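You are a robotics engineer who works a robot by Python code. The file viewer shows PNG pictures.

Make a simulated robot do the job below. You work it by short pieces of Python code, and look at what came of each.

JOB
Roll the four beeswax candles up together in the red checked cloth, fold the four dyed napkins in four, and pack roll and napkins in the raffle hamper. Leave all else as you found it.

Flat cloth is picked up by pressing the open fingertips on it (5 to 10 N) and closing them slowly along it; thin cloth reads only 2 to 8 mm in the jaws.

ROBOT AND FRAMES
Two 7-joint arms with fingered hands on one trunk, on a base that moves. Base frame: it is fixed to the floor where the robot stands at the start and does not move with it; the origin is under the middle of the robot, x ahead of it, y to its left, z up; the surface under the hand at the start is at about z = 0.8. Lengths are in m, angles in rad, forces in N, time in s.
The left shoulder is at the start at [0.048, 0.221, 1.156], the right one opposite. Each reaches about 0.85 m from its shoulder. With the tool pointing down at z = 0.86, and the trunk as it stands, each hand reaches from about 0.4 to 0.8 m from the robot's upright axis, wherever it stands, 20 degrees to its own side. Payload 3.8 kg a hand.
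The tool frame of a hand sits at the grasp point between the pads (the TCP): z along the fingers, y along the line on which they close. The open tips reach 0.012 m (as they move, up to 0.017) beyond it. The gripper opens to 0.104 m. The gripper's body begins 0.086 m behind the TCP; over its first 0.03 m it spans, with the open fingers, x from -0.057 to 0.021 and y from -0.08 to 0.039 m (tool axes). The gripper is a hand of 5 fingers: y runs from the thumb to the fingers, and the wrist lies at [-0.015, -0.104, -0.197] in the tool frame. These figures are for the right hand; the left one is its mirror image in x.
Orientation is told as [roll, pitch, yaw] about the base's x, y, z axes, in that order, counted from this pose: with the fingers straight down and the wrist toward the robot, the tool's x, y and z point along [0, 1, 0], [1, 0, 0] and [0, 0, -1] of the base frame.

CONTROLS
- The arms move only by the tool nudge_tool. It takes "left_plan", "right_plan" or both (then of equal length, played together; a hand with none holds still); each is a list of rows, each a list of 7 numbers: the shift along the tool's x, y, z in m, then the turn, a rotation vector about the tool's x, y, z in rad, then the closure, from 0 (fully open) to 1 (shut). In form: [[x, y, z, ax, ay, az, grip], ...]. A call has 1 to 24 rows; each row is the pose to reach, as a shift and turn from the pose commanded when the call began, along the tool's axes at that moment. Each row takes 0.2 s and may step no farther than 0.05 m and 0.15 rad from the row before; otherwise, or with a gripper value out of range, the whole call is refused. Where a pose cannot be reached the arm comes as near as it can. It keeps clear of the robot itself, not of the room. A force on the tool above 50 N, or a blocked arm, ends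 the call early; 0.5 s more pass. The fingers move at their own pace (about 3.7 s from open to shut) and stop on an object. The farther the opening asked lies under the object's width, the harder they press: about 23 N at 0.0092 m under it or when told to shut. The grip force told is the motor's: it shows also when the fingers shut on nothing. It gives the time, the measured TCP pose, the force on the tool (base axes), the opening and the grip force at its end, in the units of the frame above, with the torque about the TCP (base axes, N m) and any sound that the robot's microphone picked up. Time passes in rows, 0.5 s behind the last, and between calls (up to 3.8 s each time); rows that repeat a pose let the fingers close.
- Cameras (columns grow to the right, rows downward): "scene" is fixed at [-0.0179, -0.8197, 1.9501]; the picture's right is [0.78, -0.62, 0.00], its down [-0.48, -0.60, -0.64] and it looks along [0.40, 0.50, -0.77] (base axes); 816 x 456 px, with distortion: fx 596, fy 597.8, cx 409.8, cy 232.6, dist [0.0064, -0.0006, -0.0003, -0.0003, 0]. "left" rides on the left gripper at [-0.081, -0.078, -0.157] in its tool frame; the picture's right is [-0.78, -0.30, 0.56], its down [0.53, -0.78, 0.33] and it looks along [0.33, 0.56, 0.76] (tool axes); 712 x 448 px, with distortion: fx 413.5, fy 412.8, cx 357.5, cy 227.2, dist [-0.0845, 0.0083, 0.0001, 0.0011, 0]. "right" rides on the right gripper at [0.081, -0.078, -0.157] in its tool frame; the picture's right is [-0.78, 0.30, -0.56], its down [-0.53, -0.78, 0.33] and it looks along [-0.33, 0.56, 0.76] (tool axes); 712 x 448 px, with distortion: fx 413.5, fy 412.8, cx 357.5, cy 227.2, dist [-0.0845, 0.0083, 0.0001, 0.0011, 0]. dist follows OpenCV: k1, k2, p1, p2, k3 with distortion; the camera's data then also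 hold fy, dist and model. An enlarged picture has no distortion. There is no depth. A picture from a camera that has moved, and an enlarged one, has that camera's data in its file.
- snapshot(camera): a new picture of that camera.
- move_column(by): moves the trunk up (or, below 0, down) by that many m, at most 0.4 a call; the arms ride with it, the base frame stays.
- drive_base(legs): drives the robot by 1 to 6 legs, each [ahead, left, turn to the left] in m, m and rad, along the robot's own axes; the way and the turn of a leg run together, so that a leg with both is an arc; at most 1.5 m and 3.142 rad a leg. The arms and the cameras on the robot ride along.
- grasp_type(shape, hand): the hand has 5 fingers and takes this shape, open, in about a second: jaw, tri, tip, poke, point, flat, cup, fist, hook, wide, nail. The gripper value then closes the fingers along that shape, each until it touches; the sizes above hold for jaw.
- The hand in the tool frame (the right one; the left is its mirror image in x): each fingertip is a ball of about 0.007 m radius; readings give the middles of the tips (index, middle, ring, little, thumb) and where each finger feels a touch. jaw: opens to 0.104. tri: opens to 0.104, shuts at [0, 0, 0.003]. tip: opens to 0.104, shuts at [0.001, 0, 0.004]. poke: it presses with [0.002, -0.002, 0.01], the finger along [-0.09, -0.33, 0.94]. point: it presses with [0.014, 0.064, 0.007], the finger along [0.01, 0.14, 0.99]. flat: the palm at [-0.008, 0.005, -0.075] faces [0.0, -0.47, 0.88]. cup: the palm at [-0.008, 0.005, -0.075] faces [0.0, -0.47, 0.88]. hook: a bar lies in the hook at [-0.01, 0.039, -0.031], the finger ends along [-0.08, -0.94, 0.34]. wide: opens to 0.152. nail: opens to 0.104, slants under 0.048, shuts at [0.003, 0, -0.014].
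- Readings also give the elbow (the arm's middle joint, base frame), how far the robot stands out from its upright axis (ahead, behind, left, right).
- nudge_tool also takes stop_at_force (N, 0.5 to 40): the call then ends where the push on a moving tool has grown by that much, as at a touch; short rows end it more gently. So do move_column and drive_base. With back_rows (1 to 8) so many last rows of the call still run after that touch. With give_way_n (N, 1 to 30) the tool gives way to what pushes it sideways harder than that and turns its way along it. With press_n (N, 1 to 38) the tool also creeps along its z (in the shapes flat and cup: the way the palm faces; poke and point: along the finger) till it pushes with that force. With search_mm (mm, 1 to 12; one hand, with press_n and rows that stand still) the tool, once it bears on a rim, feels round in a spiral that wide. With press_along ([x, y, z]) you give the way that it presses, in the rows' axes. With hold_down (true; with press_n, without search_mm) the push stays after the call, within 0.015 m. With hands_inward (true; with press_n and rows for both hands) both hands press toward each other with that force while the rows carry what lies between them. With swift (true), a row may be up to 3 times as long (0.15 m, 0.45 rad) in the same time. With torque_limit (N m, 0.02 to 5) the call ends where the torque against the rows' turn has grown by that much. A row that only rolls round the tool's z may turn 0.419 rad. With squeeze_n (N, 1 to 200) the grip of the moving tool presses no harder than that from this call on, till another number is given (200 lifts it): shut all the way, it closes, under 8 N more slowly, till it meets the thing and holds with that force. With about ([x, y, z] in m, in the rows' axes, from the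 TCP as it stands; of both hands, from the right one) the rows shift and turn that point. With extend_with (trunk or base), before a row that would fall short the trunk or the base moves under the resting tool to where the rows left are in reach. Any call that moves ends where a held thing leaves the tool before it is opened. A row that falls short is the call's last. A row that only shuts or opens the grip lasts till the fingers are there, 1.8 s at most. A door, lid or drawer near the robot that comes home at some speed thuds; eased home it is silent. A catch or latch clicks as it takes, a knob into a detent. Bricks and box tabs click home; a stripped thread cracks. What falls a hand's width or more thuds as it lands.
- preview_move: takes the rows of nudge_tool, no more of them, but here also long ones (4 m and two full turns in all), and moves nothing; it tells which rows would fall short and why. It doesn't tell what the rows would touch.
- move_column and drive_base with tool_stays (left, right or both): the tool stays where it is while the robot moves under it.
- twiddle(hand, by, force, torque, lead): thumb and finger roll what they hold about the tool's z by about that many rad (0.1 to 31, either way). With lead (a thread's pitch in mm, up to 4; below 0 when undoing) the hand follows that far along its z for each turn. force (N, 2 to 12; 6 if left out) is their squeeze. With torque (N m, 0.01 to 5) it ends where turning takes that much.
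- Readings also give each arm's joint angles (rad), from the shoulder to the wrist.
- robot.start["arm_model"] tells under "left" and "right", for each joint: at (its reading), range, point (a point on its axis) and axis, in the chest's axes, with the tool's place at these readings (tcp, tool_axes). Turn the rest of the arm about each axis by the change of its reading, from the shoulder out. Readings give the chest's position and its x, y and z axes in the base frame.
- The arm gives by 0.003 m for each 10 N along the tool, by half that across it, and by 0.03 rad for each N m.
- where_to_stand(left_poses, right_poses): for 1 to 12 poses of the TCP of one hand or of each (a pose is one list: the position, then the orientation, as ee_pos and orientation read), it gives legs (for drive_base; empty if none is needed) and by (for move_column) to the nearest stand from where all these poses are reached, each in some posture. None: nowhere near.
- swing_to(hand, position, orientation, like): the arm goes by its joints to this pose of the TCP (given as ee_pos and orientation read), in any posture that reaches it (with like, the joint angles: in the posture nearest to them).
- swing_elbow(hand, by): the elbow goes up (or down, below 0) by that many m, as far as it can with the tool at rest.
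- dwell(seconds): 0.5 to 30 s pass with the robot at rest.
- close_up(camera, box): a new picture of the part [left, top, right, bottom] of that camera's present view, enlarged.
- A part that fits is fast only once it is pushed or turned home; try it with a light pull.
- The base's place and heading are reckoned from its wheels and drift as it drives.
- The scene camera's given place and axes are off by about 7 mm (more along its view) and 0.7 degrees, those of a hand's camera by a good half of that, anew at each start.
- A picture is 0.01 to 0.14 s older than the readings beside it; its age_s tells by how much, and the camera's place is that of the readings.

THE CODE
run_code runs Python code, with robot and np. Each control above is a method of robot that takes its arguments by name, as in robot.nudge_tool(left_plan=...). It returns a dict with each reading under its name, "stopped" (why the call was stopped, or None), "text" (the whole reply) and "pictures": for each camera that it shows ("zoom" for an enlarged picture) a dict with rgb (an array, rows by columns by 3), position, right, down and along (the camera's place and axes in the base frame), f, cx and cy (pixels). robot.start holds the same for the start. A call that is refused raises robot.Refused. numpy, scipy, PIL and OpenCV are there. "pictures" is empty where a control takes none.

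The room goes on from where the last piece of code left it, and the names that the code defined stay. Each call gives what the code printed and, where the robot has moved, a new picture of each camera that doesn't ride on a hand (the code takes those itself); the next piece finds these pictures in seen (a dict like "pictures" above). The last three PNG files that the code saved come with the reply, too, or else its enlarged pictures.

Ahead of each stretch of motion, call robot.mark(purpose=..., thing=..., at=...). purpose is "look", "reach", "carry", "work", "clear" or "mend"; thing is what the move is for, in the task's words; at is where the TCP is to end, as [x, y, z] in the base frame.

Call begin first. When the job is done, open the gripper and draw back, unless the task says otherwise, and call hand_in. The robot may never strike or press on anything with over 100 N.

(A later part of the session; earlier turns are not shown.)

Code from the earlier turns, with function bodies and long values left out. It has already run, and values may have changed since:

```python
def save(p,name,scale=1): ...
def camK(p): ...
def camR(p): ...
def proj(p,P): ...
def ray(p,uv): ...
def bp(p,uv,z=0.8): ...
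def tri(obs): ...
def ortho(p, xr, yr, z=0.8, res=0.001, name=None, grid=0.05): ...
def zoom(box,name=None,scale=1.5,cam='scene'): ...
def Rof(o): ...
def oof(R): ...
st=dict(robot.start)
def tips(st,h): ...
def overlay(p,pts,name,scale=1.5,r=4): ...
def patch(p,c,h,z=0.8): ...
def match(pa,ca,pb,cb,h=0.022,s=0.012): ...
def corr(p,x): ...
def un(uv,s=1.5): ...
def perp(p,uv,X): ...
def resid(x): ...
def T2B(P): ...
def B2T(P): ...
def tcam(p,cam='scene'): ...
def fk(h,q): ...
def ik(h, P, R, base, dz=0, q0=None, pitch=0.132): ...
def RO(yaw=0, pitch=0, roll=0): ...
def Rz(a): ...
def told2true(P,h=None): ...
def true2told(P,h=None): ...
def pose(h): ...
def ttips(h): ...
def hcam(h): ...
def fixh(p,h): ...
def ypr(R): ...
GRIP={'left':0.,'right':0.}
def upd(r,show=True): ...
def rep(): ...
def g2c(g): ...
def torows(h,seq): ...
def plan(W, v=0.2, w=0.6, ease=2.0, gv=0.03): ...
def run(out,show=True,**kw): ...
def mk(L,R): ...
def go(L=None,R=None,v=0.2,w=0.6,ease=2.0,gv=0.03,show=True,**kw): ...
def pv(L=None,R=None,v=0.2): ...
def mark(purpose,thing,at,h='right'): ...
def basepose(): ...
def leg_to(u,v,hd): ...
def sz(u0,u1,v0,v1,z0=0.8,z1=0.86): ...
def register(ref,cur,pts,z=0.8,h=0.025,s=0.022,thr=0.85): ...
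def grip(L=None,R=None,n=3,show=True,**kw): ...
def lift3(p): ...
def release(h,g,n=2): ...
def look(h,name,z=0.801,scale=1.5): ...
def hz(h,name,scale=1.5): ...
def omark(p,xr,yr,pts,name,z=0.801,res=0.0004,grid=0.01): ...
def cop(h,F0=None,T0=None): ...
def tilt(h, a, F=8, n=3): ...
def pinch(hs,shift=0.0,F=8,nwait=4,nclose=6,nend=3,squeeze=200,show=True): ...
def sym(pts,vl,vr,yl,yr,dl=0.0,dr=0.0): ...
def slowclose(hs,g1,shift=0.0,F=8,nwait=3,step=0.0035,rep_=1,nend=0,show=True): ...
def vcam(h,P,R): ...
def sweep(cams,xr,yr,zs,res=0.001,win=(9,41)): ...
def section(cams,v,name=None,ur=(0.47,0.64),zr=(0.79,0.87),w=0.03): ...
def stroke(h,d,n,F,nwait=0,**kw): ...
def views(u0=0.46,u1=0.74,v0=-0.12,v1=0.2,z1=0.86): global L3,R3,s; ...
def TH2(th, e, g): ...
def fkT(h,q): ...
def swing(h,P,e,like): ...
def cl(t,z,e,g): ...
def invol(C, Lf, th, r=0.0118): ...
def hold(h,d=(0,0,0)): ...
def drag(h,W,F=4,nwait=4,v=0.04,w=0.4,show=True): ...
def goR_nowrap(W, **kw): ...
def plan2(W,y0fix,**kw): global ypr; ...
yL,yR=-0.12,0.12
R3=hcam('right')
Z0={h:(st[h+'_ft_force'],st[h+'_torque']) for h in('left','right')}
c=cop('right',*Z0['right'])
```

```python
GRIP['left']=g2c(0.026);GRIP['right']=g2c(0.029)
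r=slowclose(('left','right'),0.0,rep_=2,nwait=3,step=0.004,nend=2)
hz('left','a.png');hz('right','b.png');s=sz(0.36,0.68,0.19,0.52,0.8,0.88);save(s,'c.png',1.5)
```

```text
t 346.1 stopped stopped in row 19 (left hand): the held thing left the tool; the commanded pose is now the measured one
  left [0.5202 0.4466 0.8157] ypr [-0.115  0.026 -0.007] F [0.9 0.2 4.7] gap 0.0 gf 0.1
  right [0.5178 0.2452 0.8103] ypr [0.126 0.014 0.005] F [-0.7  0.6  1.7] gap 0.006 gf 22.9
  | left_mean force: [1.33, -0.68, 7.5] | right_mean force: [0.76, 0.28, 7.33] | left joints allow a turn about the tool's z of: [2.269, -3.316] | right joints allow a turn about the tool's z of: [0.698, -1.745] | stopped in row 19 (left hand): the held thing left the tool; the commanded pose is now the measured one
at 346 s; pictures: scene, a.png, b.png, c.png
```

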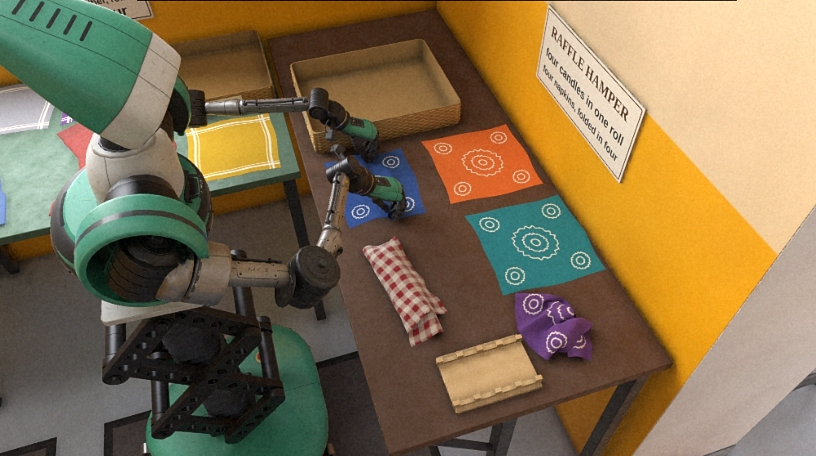

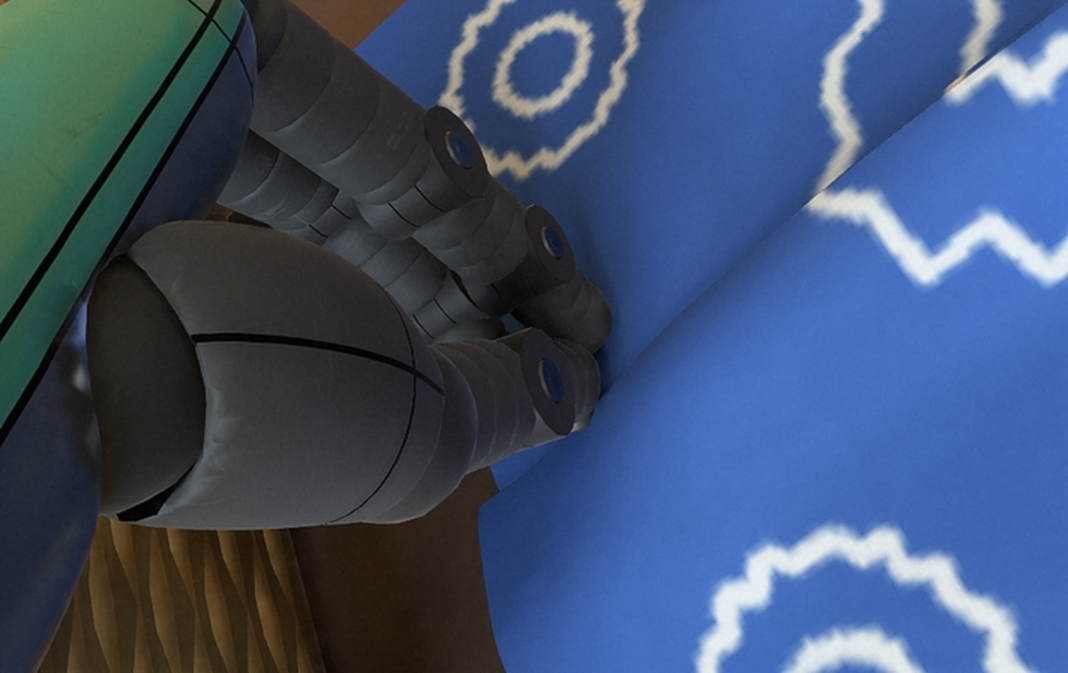

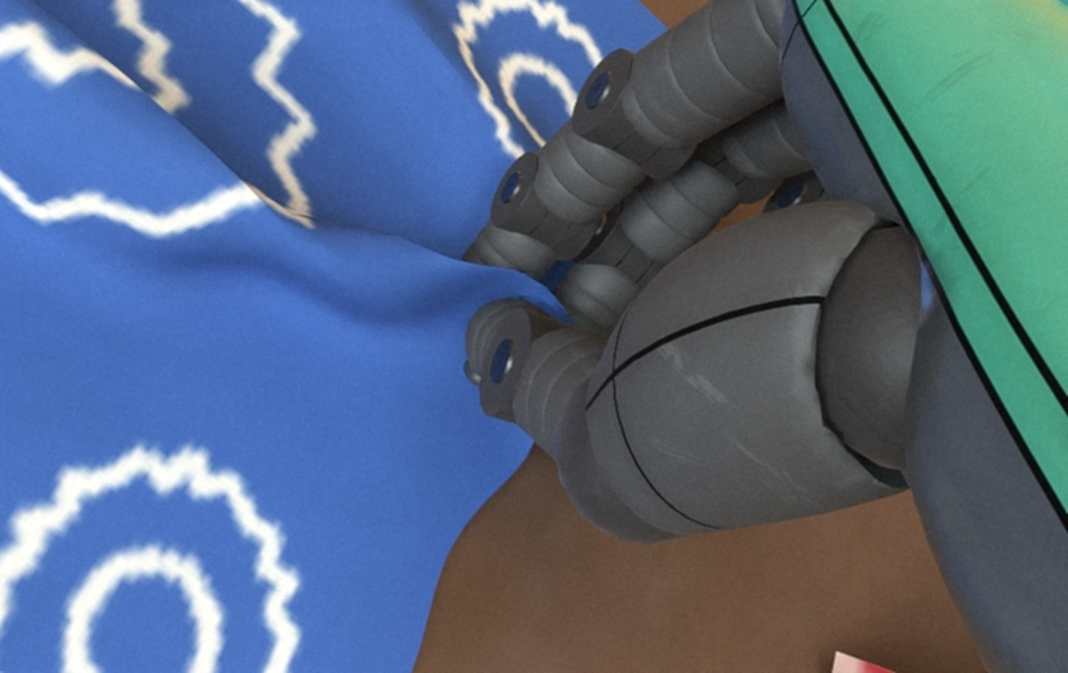

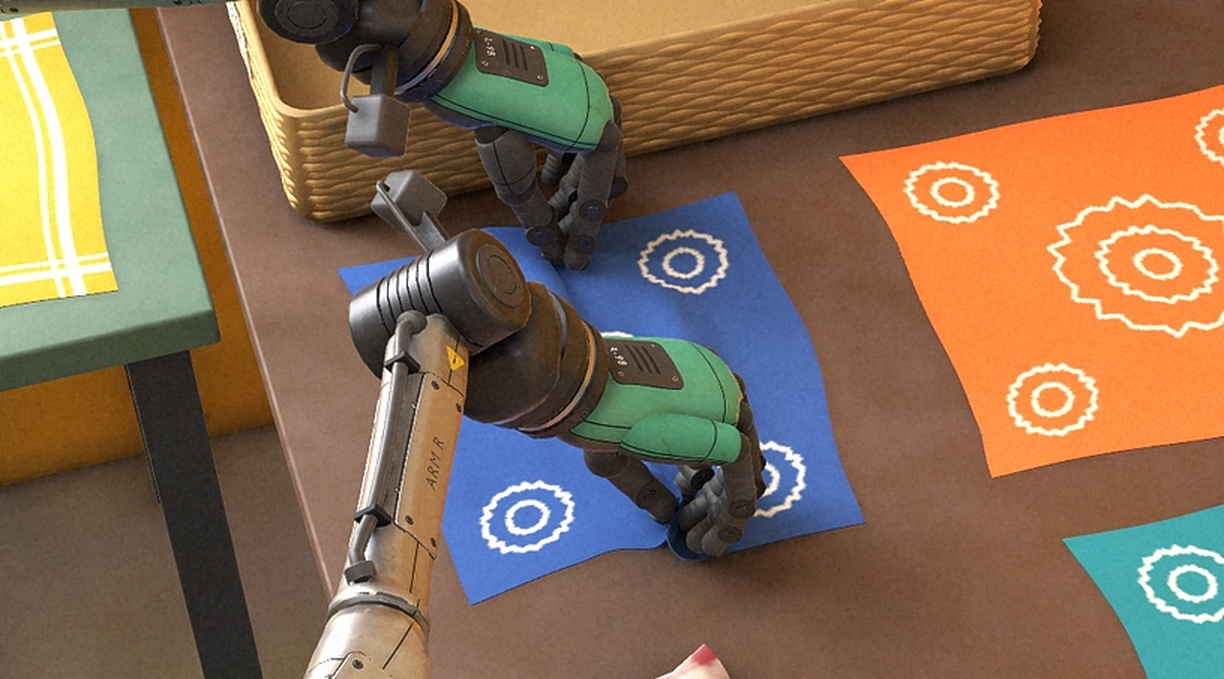

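```python
print(np.round(st['left_fingertips'],4),np.round(st['right_fingertips'],4))
GRIP['left']=1.0
mark('mend','blue napkin',(0.496,0.447,0.815),'left')
go(L=[((0.520,0.447,0.826),(yL,0.02),0.004),((0.512,0.447,0.838),(yL,0.02),0.025),((0.498,0.447,0.838),(yL,0.02),0.05)],v=0.06,gv=0.027)
L3=hcam('left');omark(L3,(0.38,0.66),(0.28,0.52),ttips('left'),'a.png',z=0.801,res=0.0004)
s=sz(0.36,0.68,0.19,0.52,0.8,0.82);ortho(s,(0.36,0.68),(0.18,0.54),z=0.801,res=0.0005,name='b.png',grid=0.02);hz('left','c.png')
```

```text
[[-0.0054  0.0074  0.0042]
 [ 0.0112  0.0036  0.0035]
 [ 0.0266  0.     -0.0002]
 [ 0.0433  0.0018 -0.0125]
 [-0.0002 -0.003   0.0031]] [[ 0.006   0.0104  0.0038]
 [-0.0113  0.0094  0.0022]
 [-0.0275  0.0058 -0.0004]
 [-0.0433  0.0081 -0.0127]
 [ 0.0012 -0.0011  0.0005]]
t 349.0 stopped None
  left [0.4969 0.4472 0.8354] ypr [-0.115  0.016 -0.002] F [0.7 0.3 0.6] gap 0.0473 gf 0.0
  right [0.518  0.2455 0.8103] ypr [0.124 0.014 0.005] F [-0.4  0.3  2.9] gap 0.0047 gf 22.9
  | left joints allow a turn about the tool's z of: [3.142, -3.665]
at 349 s; pictures: scene, a.png, b.png, c.png
```

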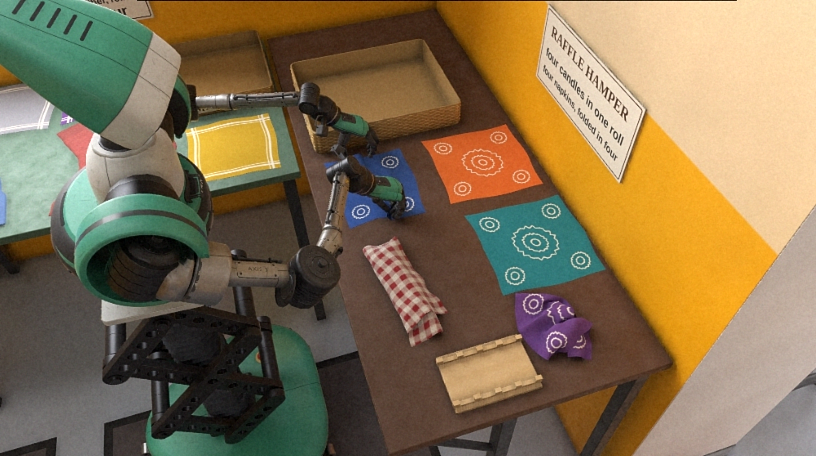

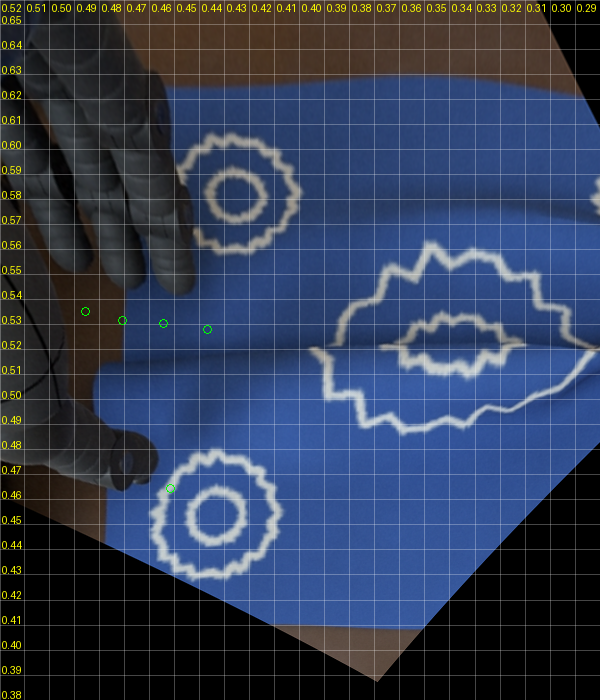

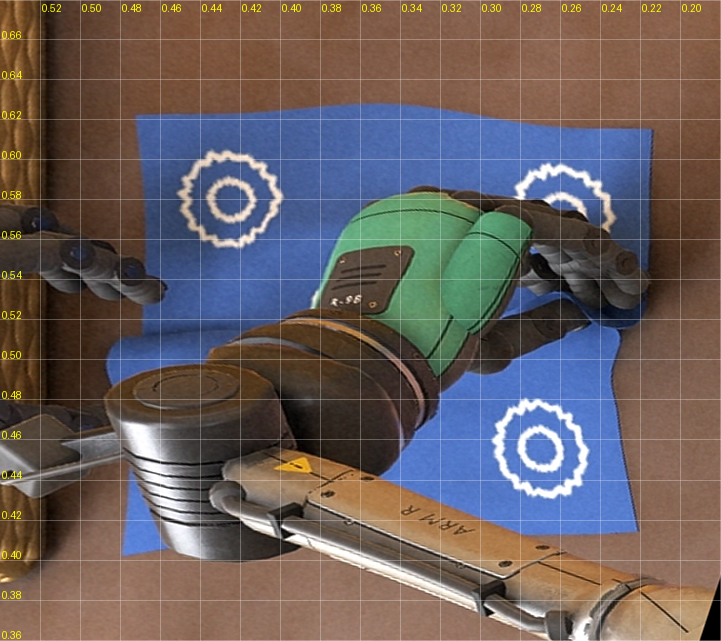

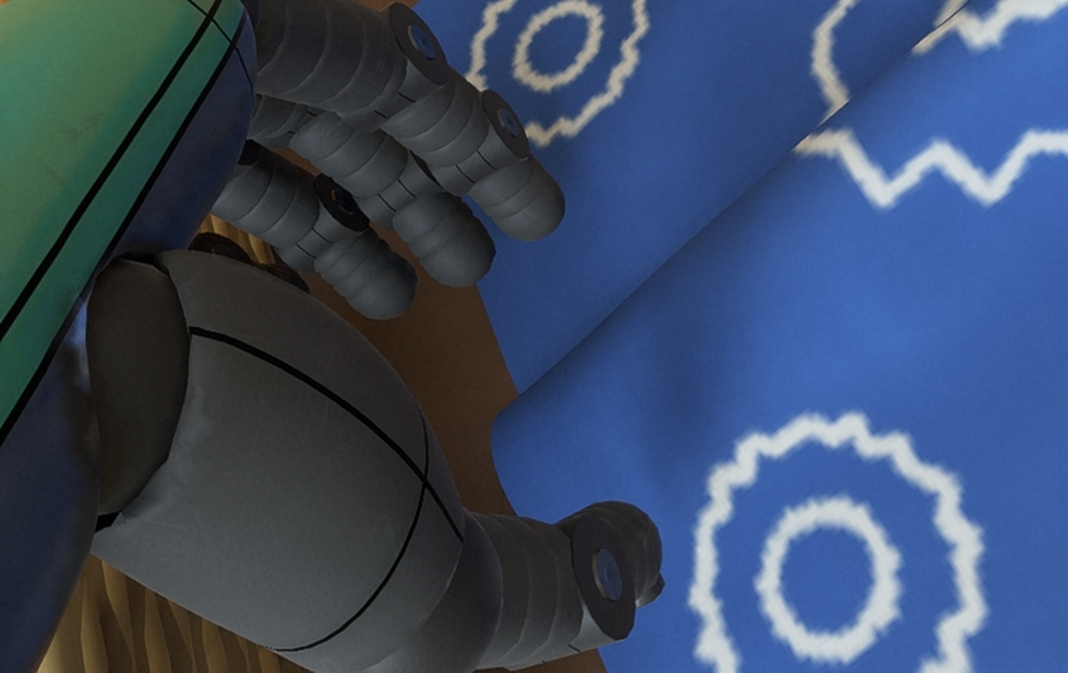

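```python
def close2(P,g1=0.0,F=8,nwait=4,step=0.004,rep_=1,nend=2,shift=0.0,show=True,**kw):
    # P: hand -> pitch added by the end (thumb down)
    a={};g0=max((1-GRIP[h])*0.104 for h in P);n=max(1,int((g0-g1)/step))
    for h,dp in P.items():
        c0=GRIP[h];c1=g2c(g1);sh=shift[h] if isinstance(shift,dict) else shift
        R=pose(h)[1];ax=R.T@(-np.cross([0,0,1.],R[:,1]));ax/=np.linalg.norm(ax)
        rows=[[0,0,0,0,0,0,c0]]*nwait
        for k in range(1,n+1):
            for j in range(rep_):
                f=(k-1+(j+1)/rep_)/n
                rows=rows+[[0,sh*f,0,*map(float,ax*dp*f**2),c0+(c1-c0)*k/n]]
        a[h+'_plan']=rows+[rows[-1]]*nend;GRIP[h]=c1
    r=upd(robot.nudge_tool(**a,press_n=F,squeeze_n=200,**kw),show)
    if r['stopped']:
        for h in P: GRIP[h]=g2c(max(0,st[h+'_finger_gap']-0.001)) if st[h+'_finger_gap']>0.008 else 1.0
    return r
mark('reach','blue napkin',(0.512,0.447,0.815),'left')
go(L=[((0.508,0.447,0.832),(yL,0.012),0.047),((0.511,0.447,0.8185),(yL,0.01),0.047)],v=0.05,show=False)
Z0['left']=(st['left_ft_force'],st['left_torque'])
close2({'left':0.012},0.024,rep_=2,nwait=4,nend=0)
print(cop('left',*Z0['left']));hz('left','a.png')
```

```text
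t 353.9 stopped None
  left [0.5129 0.4467 0.8132] ypr [-0.125  0.03   0.004] F [ 1.1 -0.   7.5] gap 0.0192 gf 2.6
  right [0.5178 0.2452 0.8104] ypr [0.124 0.014 0.005] F [0.2 0.8 2.6] gap 0.0047 gf 22.7
  | left_touch: [-, -, -, -, [-0.0038, -0.011, 0.0103]] | left joints allow a turn about the tool's z of: [2.793, -3.491]
('F', array([-0.1,  0.6, -7.1]), 'cop x,y', np.float64(-0.0046), np.float64(0.0112))
at 354 s; pictures: scene, a.png
```

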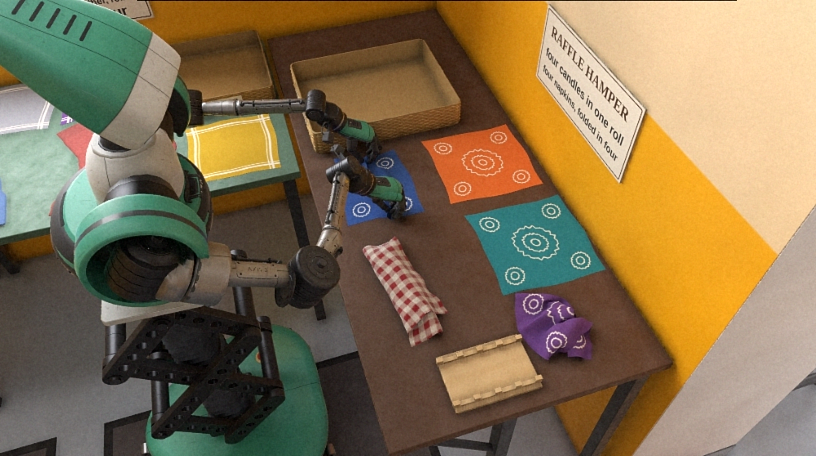

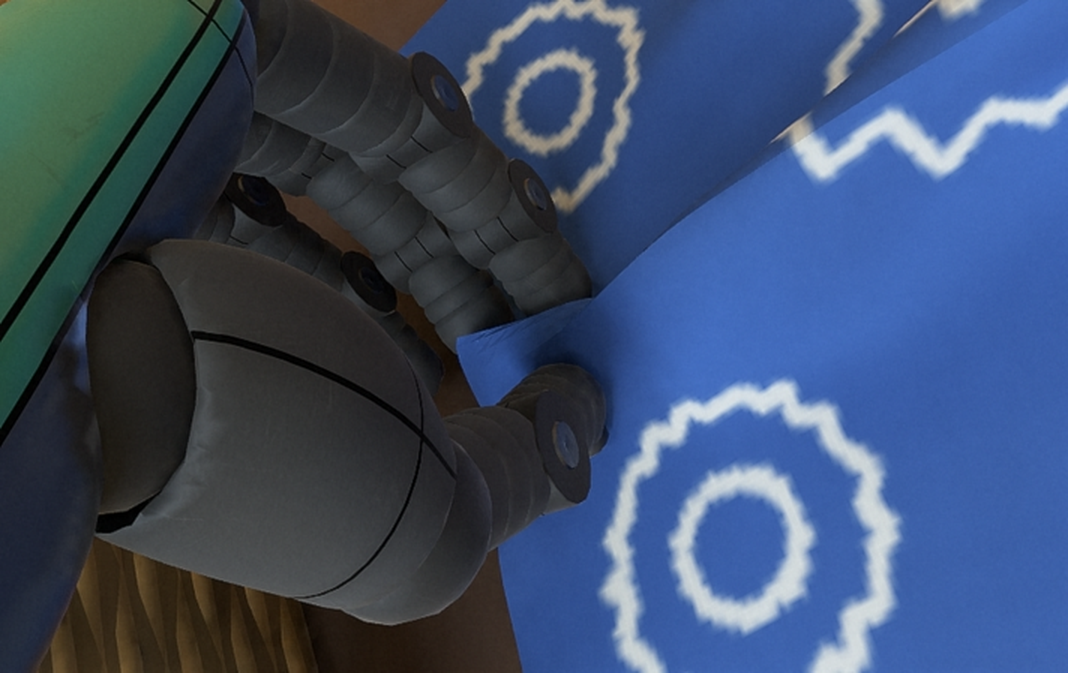

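```python
close2({'left':0.05},0.0,rep_=1,nwait=0,nend=3)
if st['left_finger_gap']>0.002:
    pl=pose('left')[0];pr=pose('right')[0];um=(pl[0]+pr[0])/2
    mark('work','blue napkin',(um,0.245,0.93))
    go(L=[((pl[0],pl[1],0.85),(yL,0.04),0),((um,pl[1]+0.001,0.935),(yL,0.0),0)],R=[((pr[0],pr[1],0.847),(yR,0.01),0),((um,pr[1]-0.001,0.935),(yR,0.0),0)],v=[0.06,0.1])
views(0.40,0.62,0.19,0.52,0.95)
```

```text
t 356.3 stopped None
  left [0.5124 0.4468 0.8137] ypr [-0.127  0.08  -0.002] F [0.8 0.7 8.6] gap 0.0083 gf 23.0
  right [0.5176 0.2452 0.8104] ypr [0.124 0.014 0.005] F [0.  0.5 2.8] gap 0.0047 gf 23.0
  | left_mean force: [0.22, 0.32, 8.27] | right_mean force: [0.31, 0.56, 2.62] | left joints allow a turn about the tool's z of: [2.967, -3.491]
t 358.6 stopped None
  left [0.5154 0.4475 0.9308] ypr [-0.12  -0.004  0.009] F [0.7 0.5 0.5] gap 0.004 gf 23.1
  right [0.5162 0.2443 0.9334] ypr [ 0.124 -0.     0.   ] F [-0.4  0.2 -0.8] gap 0.0045 gf 22.6
  | left joints allow a turn about the tool's z of: [3.142, -2.618] | right joints allow a turn about the tool's z of: [1.047, -2.094]
at 360 s; pictures: scene, a.png, b.png, c.png
```

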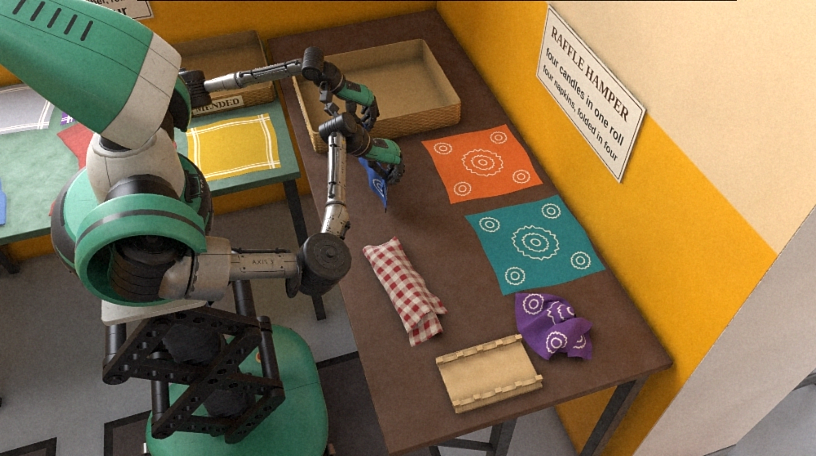

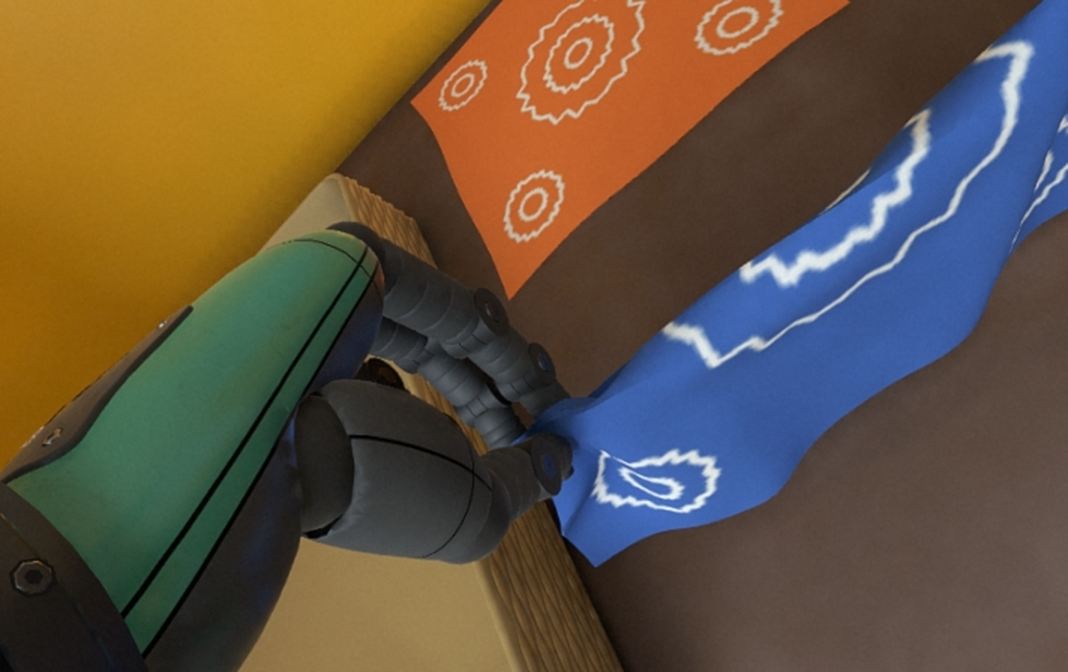

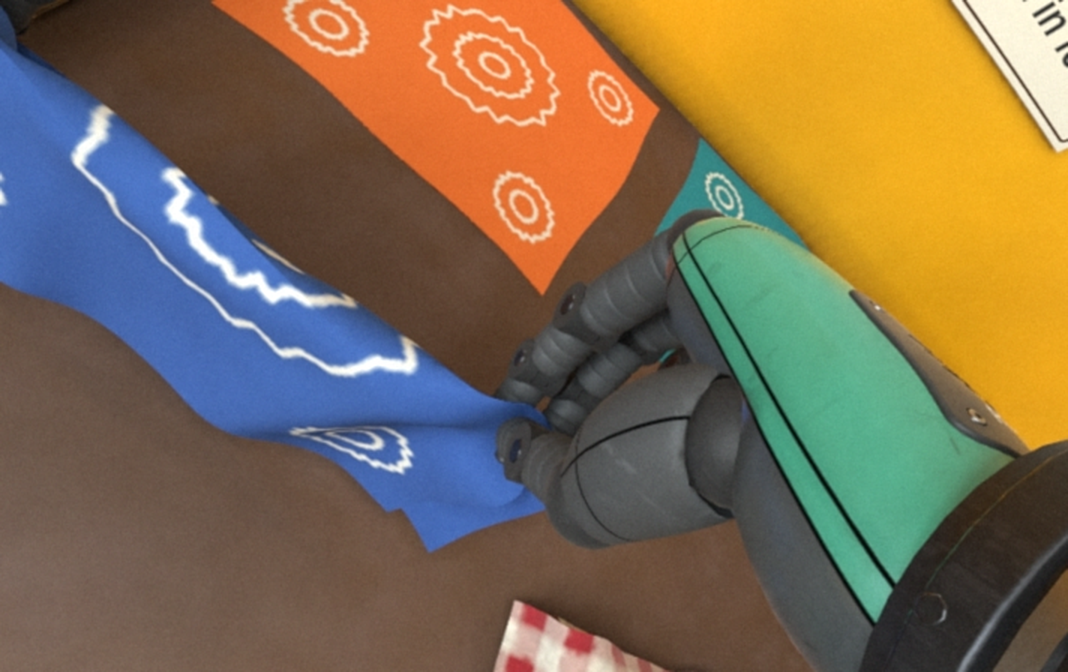

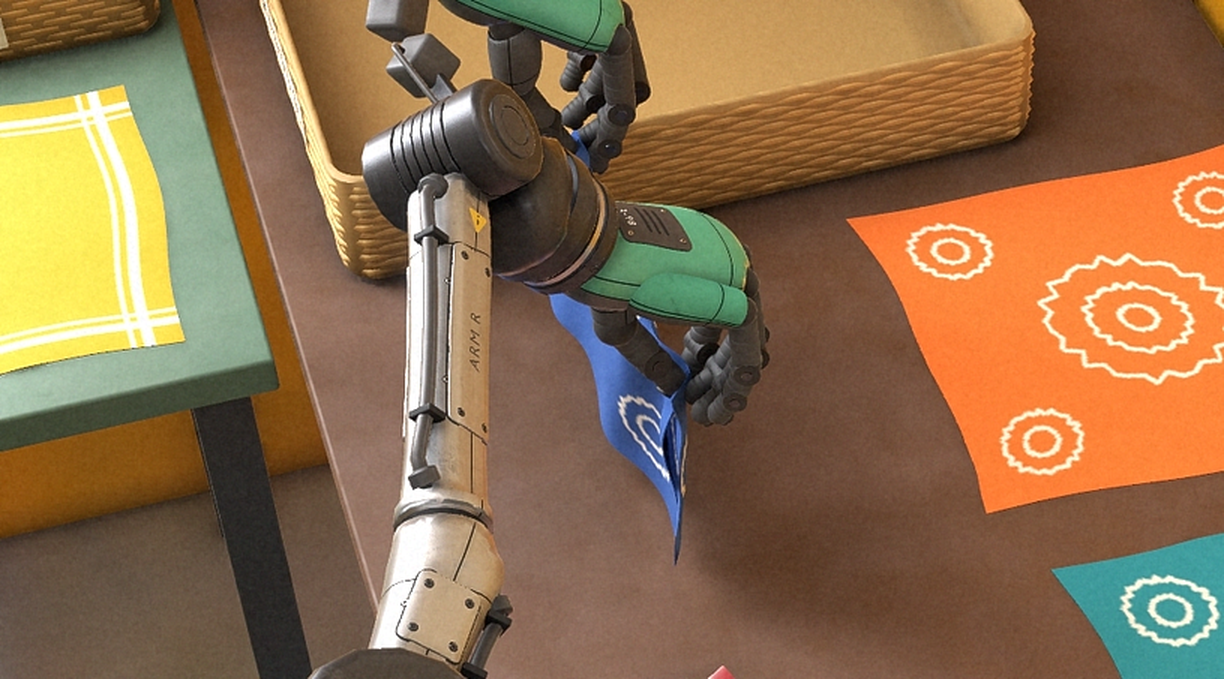

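```python
print(tri([(s,un((676,564))),(R3,un((430,551)))]))
for p_,q in((R3,(400,508)),(L3,(595,567))):
    r_=ray(p_,un(q));o=np.array(p_['position'])
    print([np.round(o+r_*(u_-o[0])/r_[0],3) for u_ in(0.50,0.51,0.52)])
z=sz(0.48,0.56,0.2,0.3,0.8,0.95);save(z,'a.png',1.5)
print(tri([(L3,un((968,335))),(R3,un((225,432)))]))
```

```text
(array([0.5059, 0.2165, 0.827 ]), [array([-1.5,  0.8]), array([ 1.1, -1.9])])
[array([0.5  , 0.249, 0.866]), array([0.51 , 0.241, 0.835]), array([0.52 , 0.232, 0.804])]
[array([0.5  , 0.481, 0.86 ]), array([0.51 , 0.496, 0.828]), array([0.52 , 0.511, 0.797])]
(array([0.4984, 0.317 , 0.8246]), [array([1.3, 1.2]), array([ 0.9, -1.2])])
at 360 s; pictures: a.png
```

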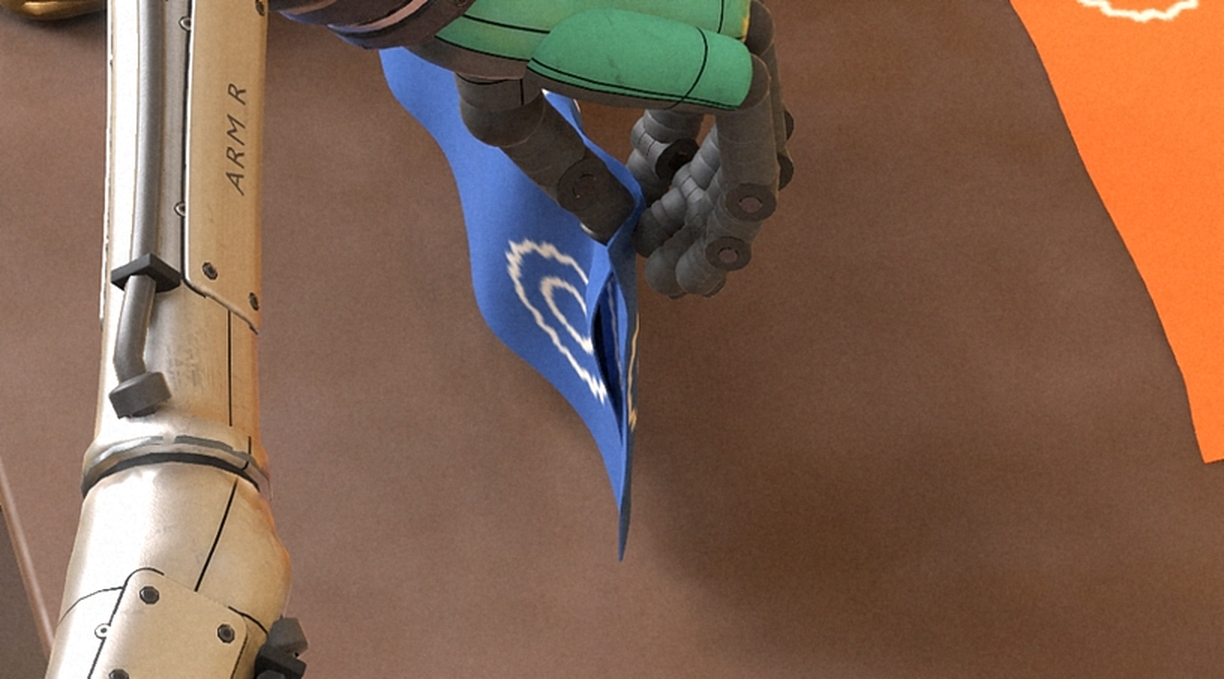

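```python
def laypath(u0,Lh,vv,yw,zend,pe=0.45,extra=0.012):
    # hanging length Lh below the TCP, free edge to land at u0, hand moving toward the robot
    zt=0.801+Lh;D=Lh-0.012+extra
    return [((u0+0.002,vv,zt+0.004),(yw,0.03),0),((u0-0.16*D,vv,zt-0.014),(yw,0.1),0),((u0-0.5*D,vv,zt-0.55*(zt-zend)),(yw,0.55*pe),0),((u0-0.85*D,vv,zend+0.009),(yw,0.9*pe),0),((u0-D,vv,zend),(yw,pe),0)]
WL=laypath(0.512,0.108,0.450,yL,0.827);WR=laypath(0.512,0.108,0.2415,yR,0.824)
mark('work','blue napkin',WR[-1][0])
go(WL,WR,v=0.07)
views(0.34,0.58,0.19,0.52,0.86)
```

```text
t 362.8 stopped None
  left [0.4028 0.4494 0.8269] ypr [-0.117  0.449 -0.004] F [ 0.9 -0.1  0.7] gap 0.004 gf 23.0
  right [0.4035 0.2413 0.8248] ypr [ 0.124  0.447 -0.009] F [-0.1  0.9 -0.4] gap 0.002 gf 22.5
  | left joints allow a turn about the tool's z of: [0.524, -0.698] | right joints allow a turn about the tool's z of: [1.047, -1.92]
at 363 s; pictures: scene, a.png, b.png, c.png
```

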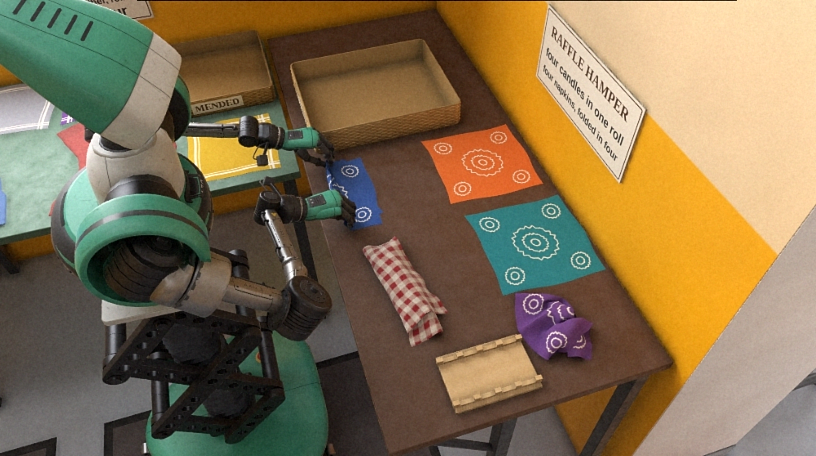

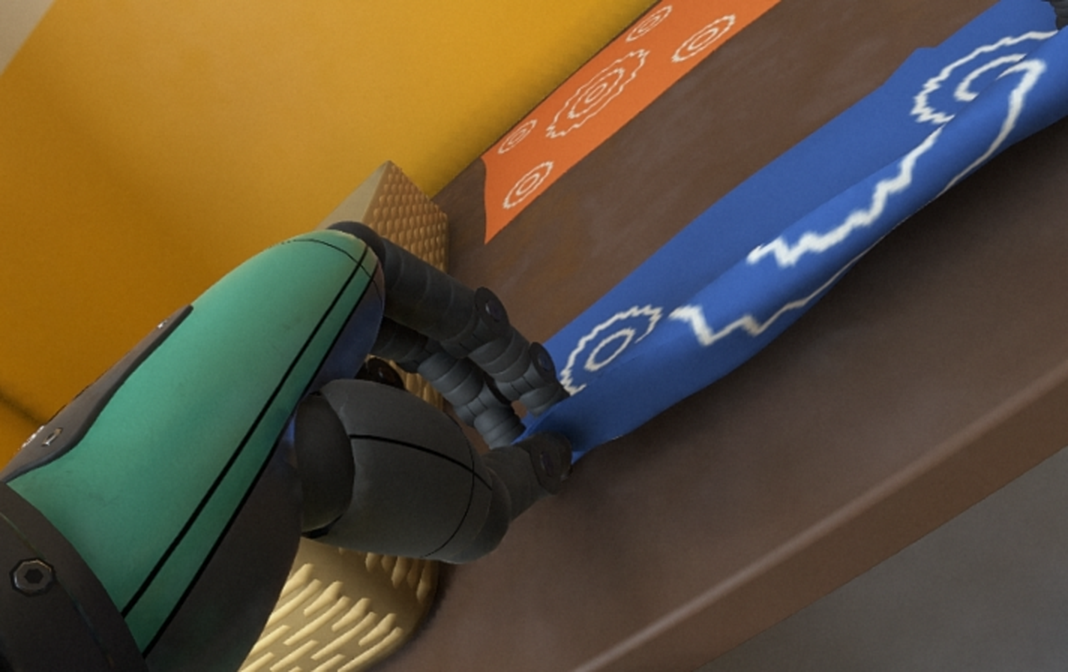

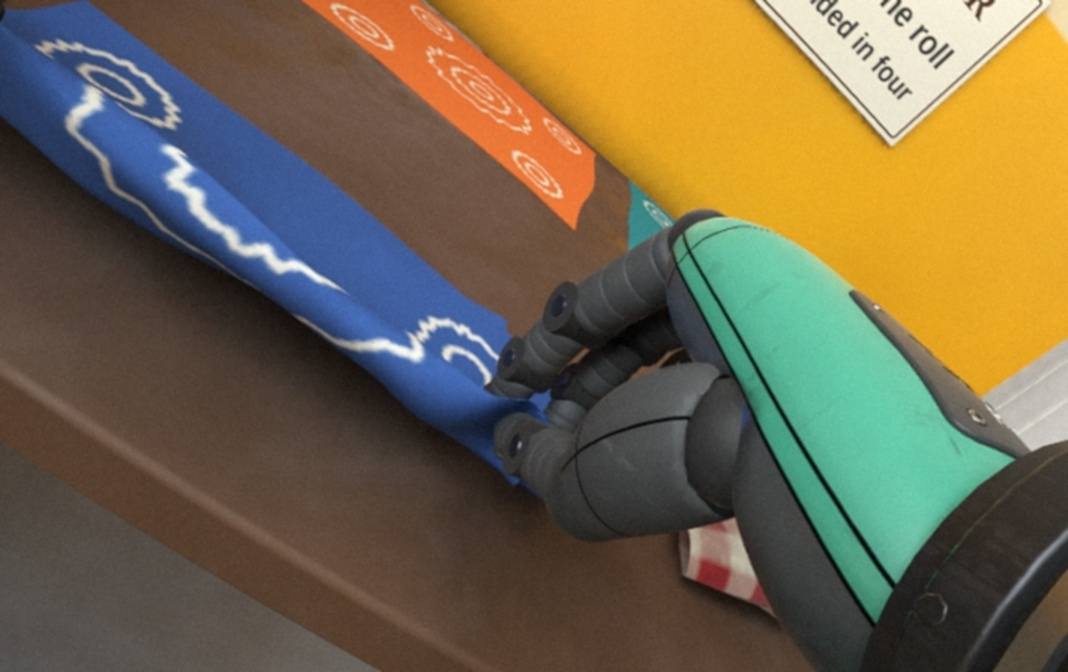

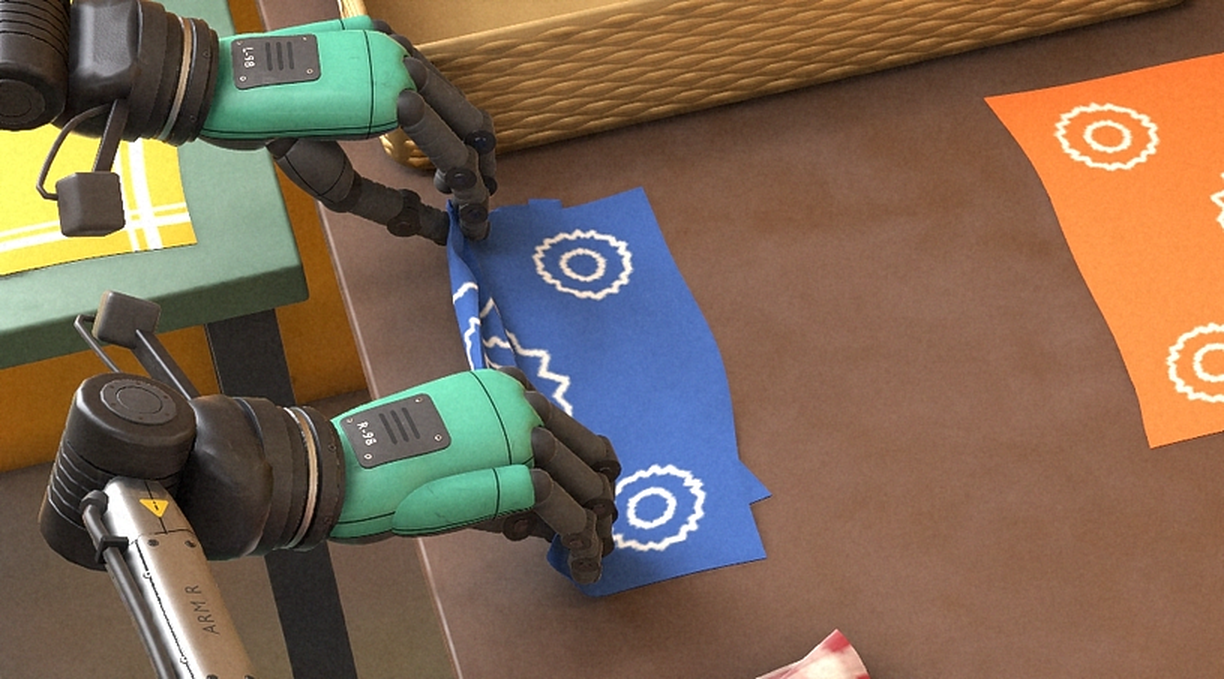

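```python
def letgo(hs,back=0.03,up=0.06,g=0.03,out=0.0):
    W={}
    for h in hs:
        p,R=pose(h);e=tuple(ypr(R));y=R[:,1].copy();y[2]=0;y/=np.linalg.norm(y);sg=1 if h=='left' else -1
        W[h]=[(p+[0,0,0.004]-0.003*y,e,0.02),(p+[0,0,0.018]-back*y,e,g),(p+[0,sg*out,up]-(back+0.005)*y,(e[0],e[1]*0.6,e[2]),g)]
    return go(W.get('left'),W.get('right'),v=0.08,gv=0.026)
mark('clear','blue napkin',(0.37,0.24,0.885))
letgo(('left','right'))
views(0.34,0.58,0.19,0.52,0.82)
ortho(s,(0.34,0.58),(0.18,0.52),z=0.803,res=0.0004,name='d.png',grid=0.02)
```

```text
t 365.7 stopped None
  left [0.3687 0.4539 0.8875] ypr [-0.117  0.267 -0.003] F [0.6 0.6 0.9] gap 0.0305 gf 0.0
  right [0.3679 0.2367 0.885 ] ypr [ 0.119  0.269 -0.002] F [-0.2  0.6 -0.4] gap 0.0283 gf 0.0
  | left joints allow a turn about the tool's z of: [0.349, -2.094] | right joints allow a turn about the tool's z of: [0.698, -4.712]
at 366 s; pictures: scene, b.png, c.png, d.png
```

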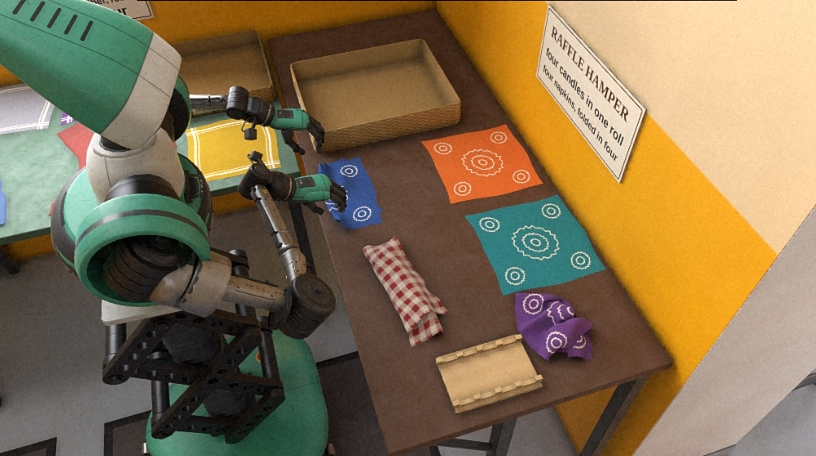

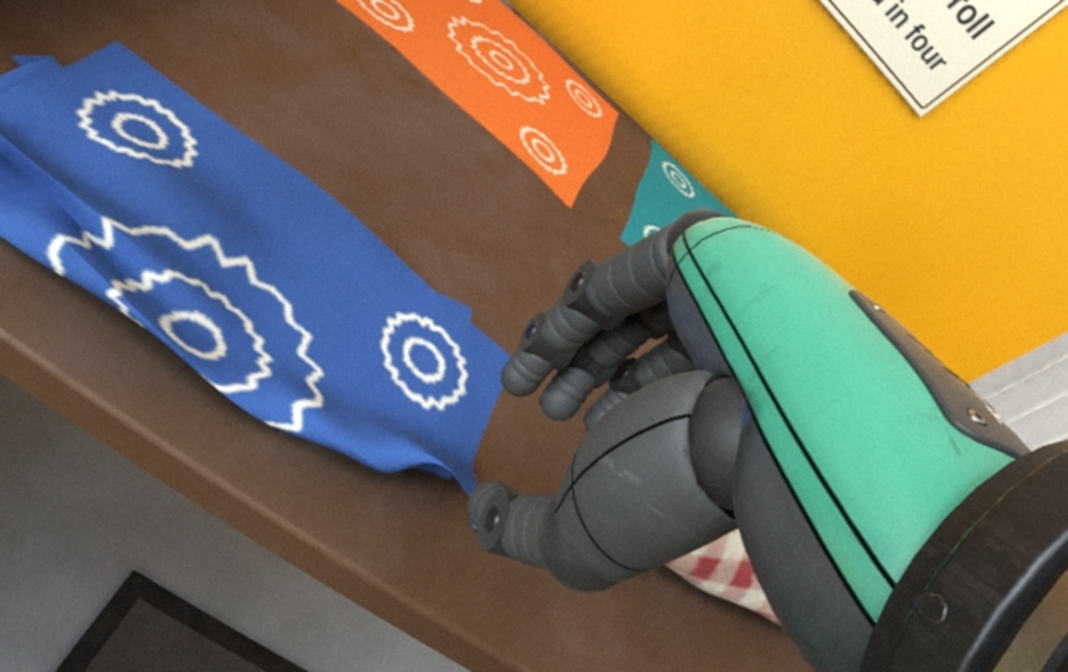

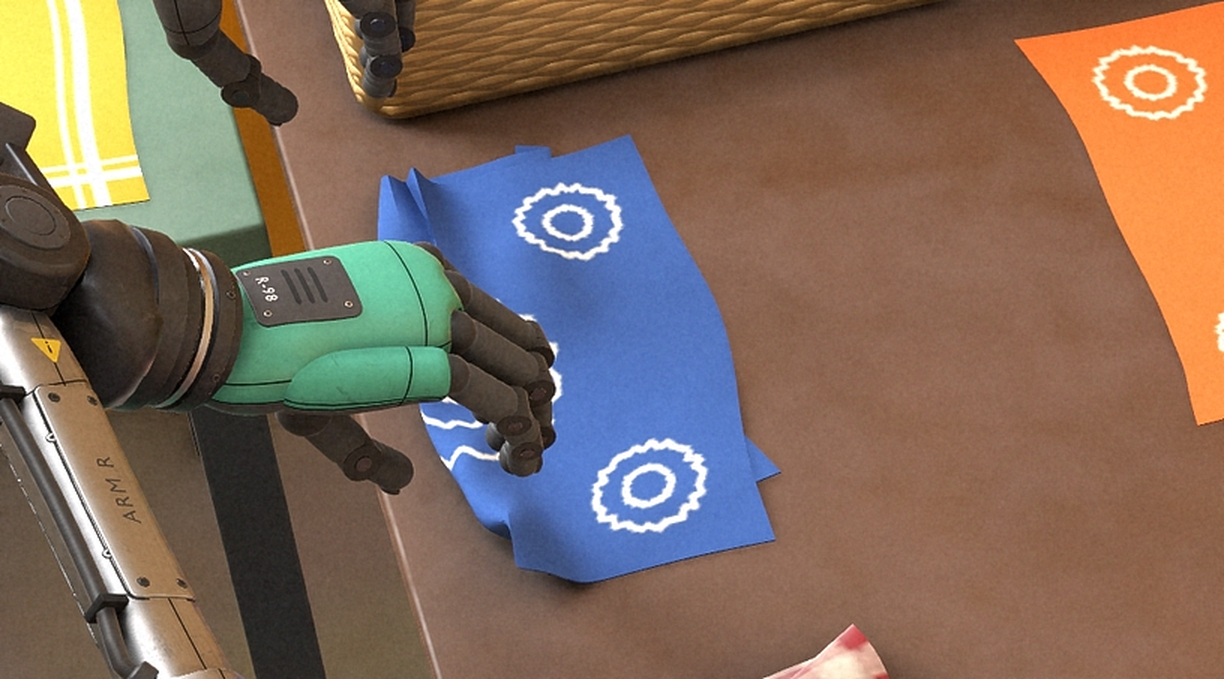

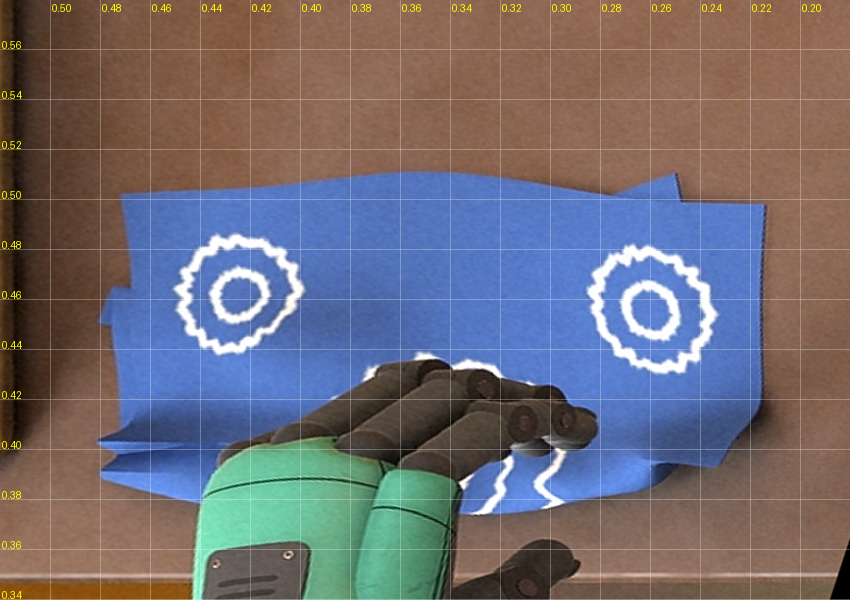

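```python
save(L3,'a.png',1.5)
z=sz(0.37,0.52,0.42,0.50,0.8,0.82);save(z,'b.png',1.5)
z=sz(0.37,0.52,0.2,0.28,0.8,0.82);save(z,'c.png',1.5)
```

```text
at 366 s; pictures: a.png, b.png, c.png
```

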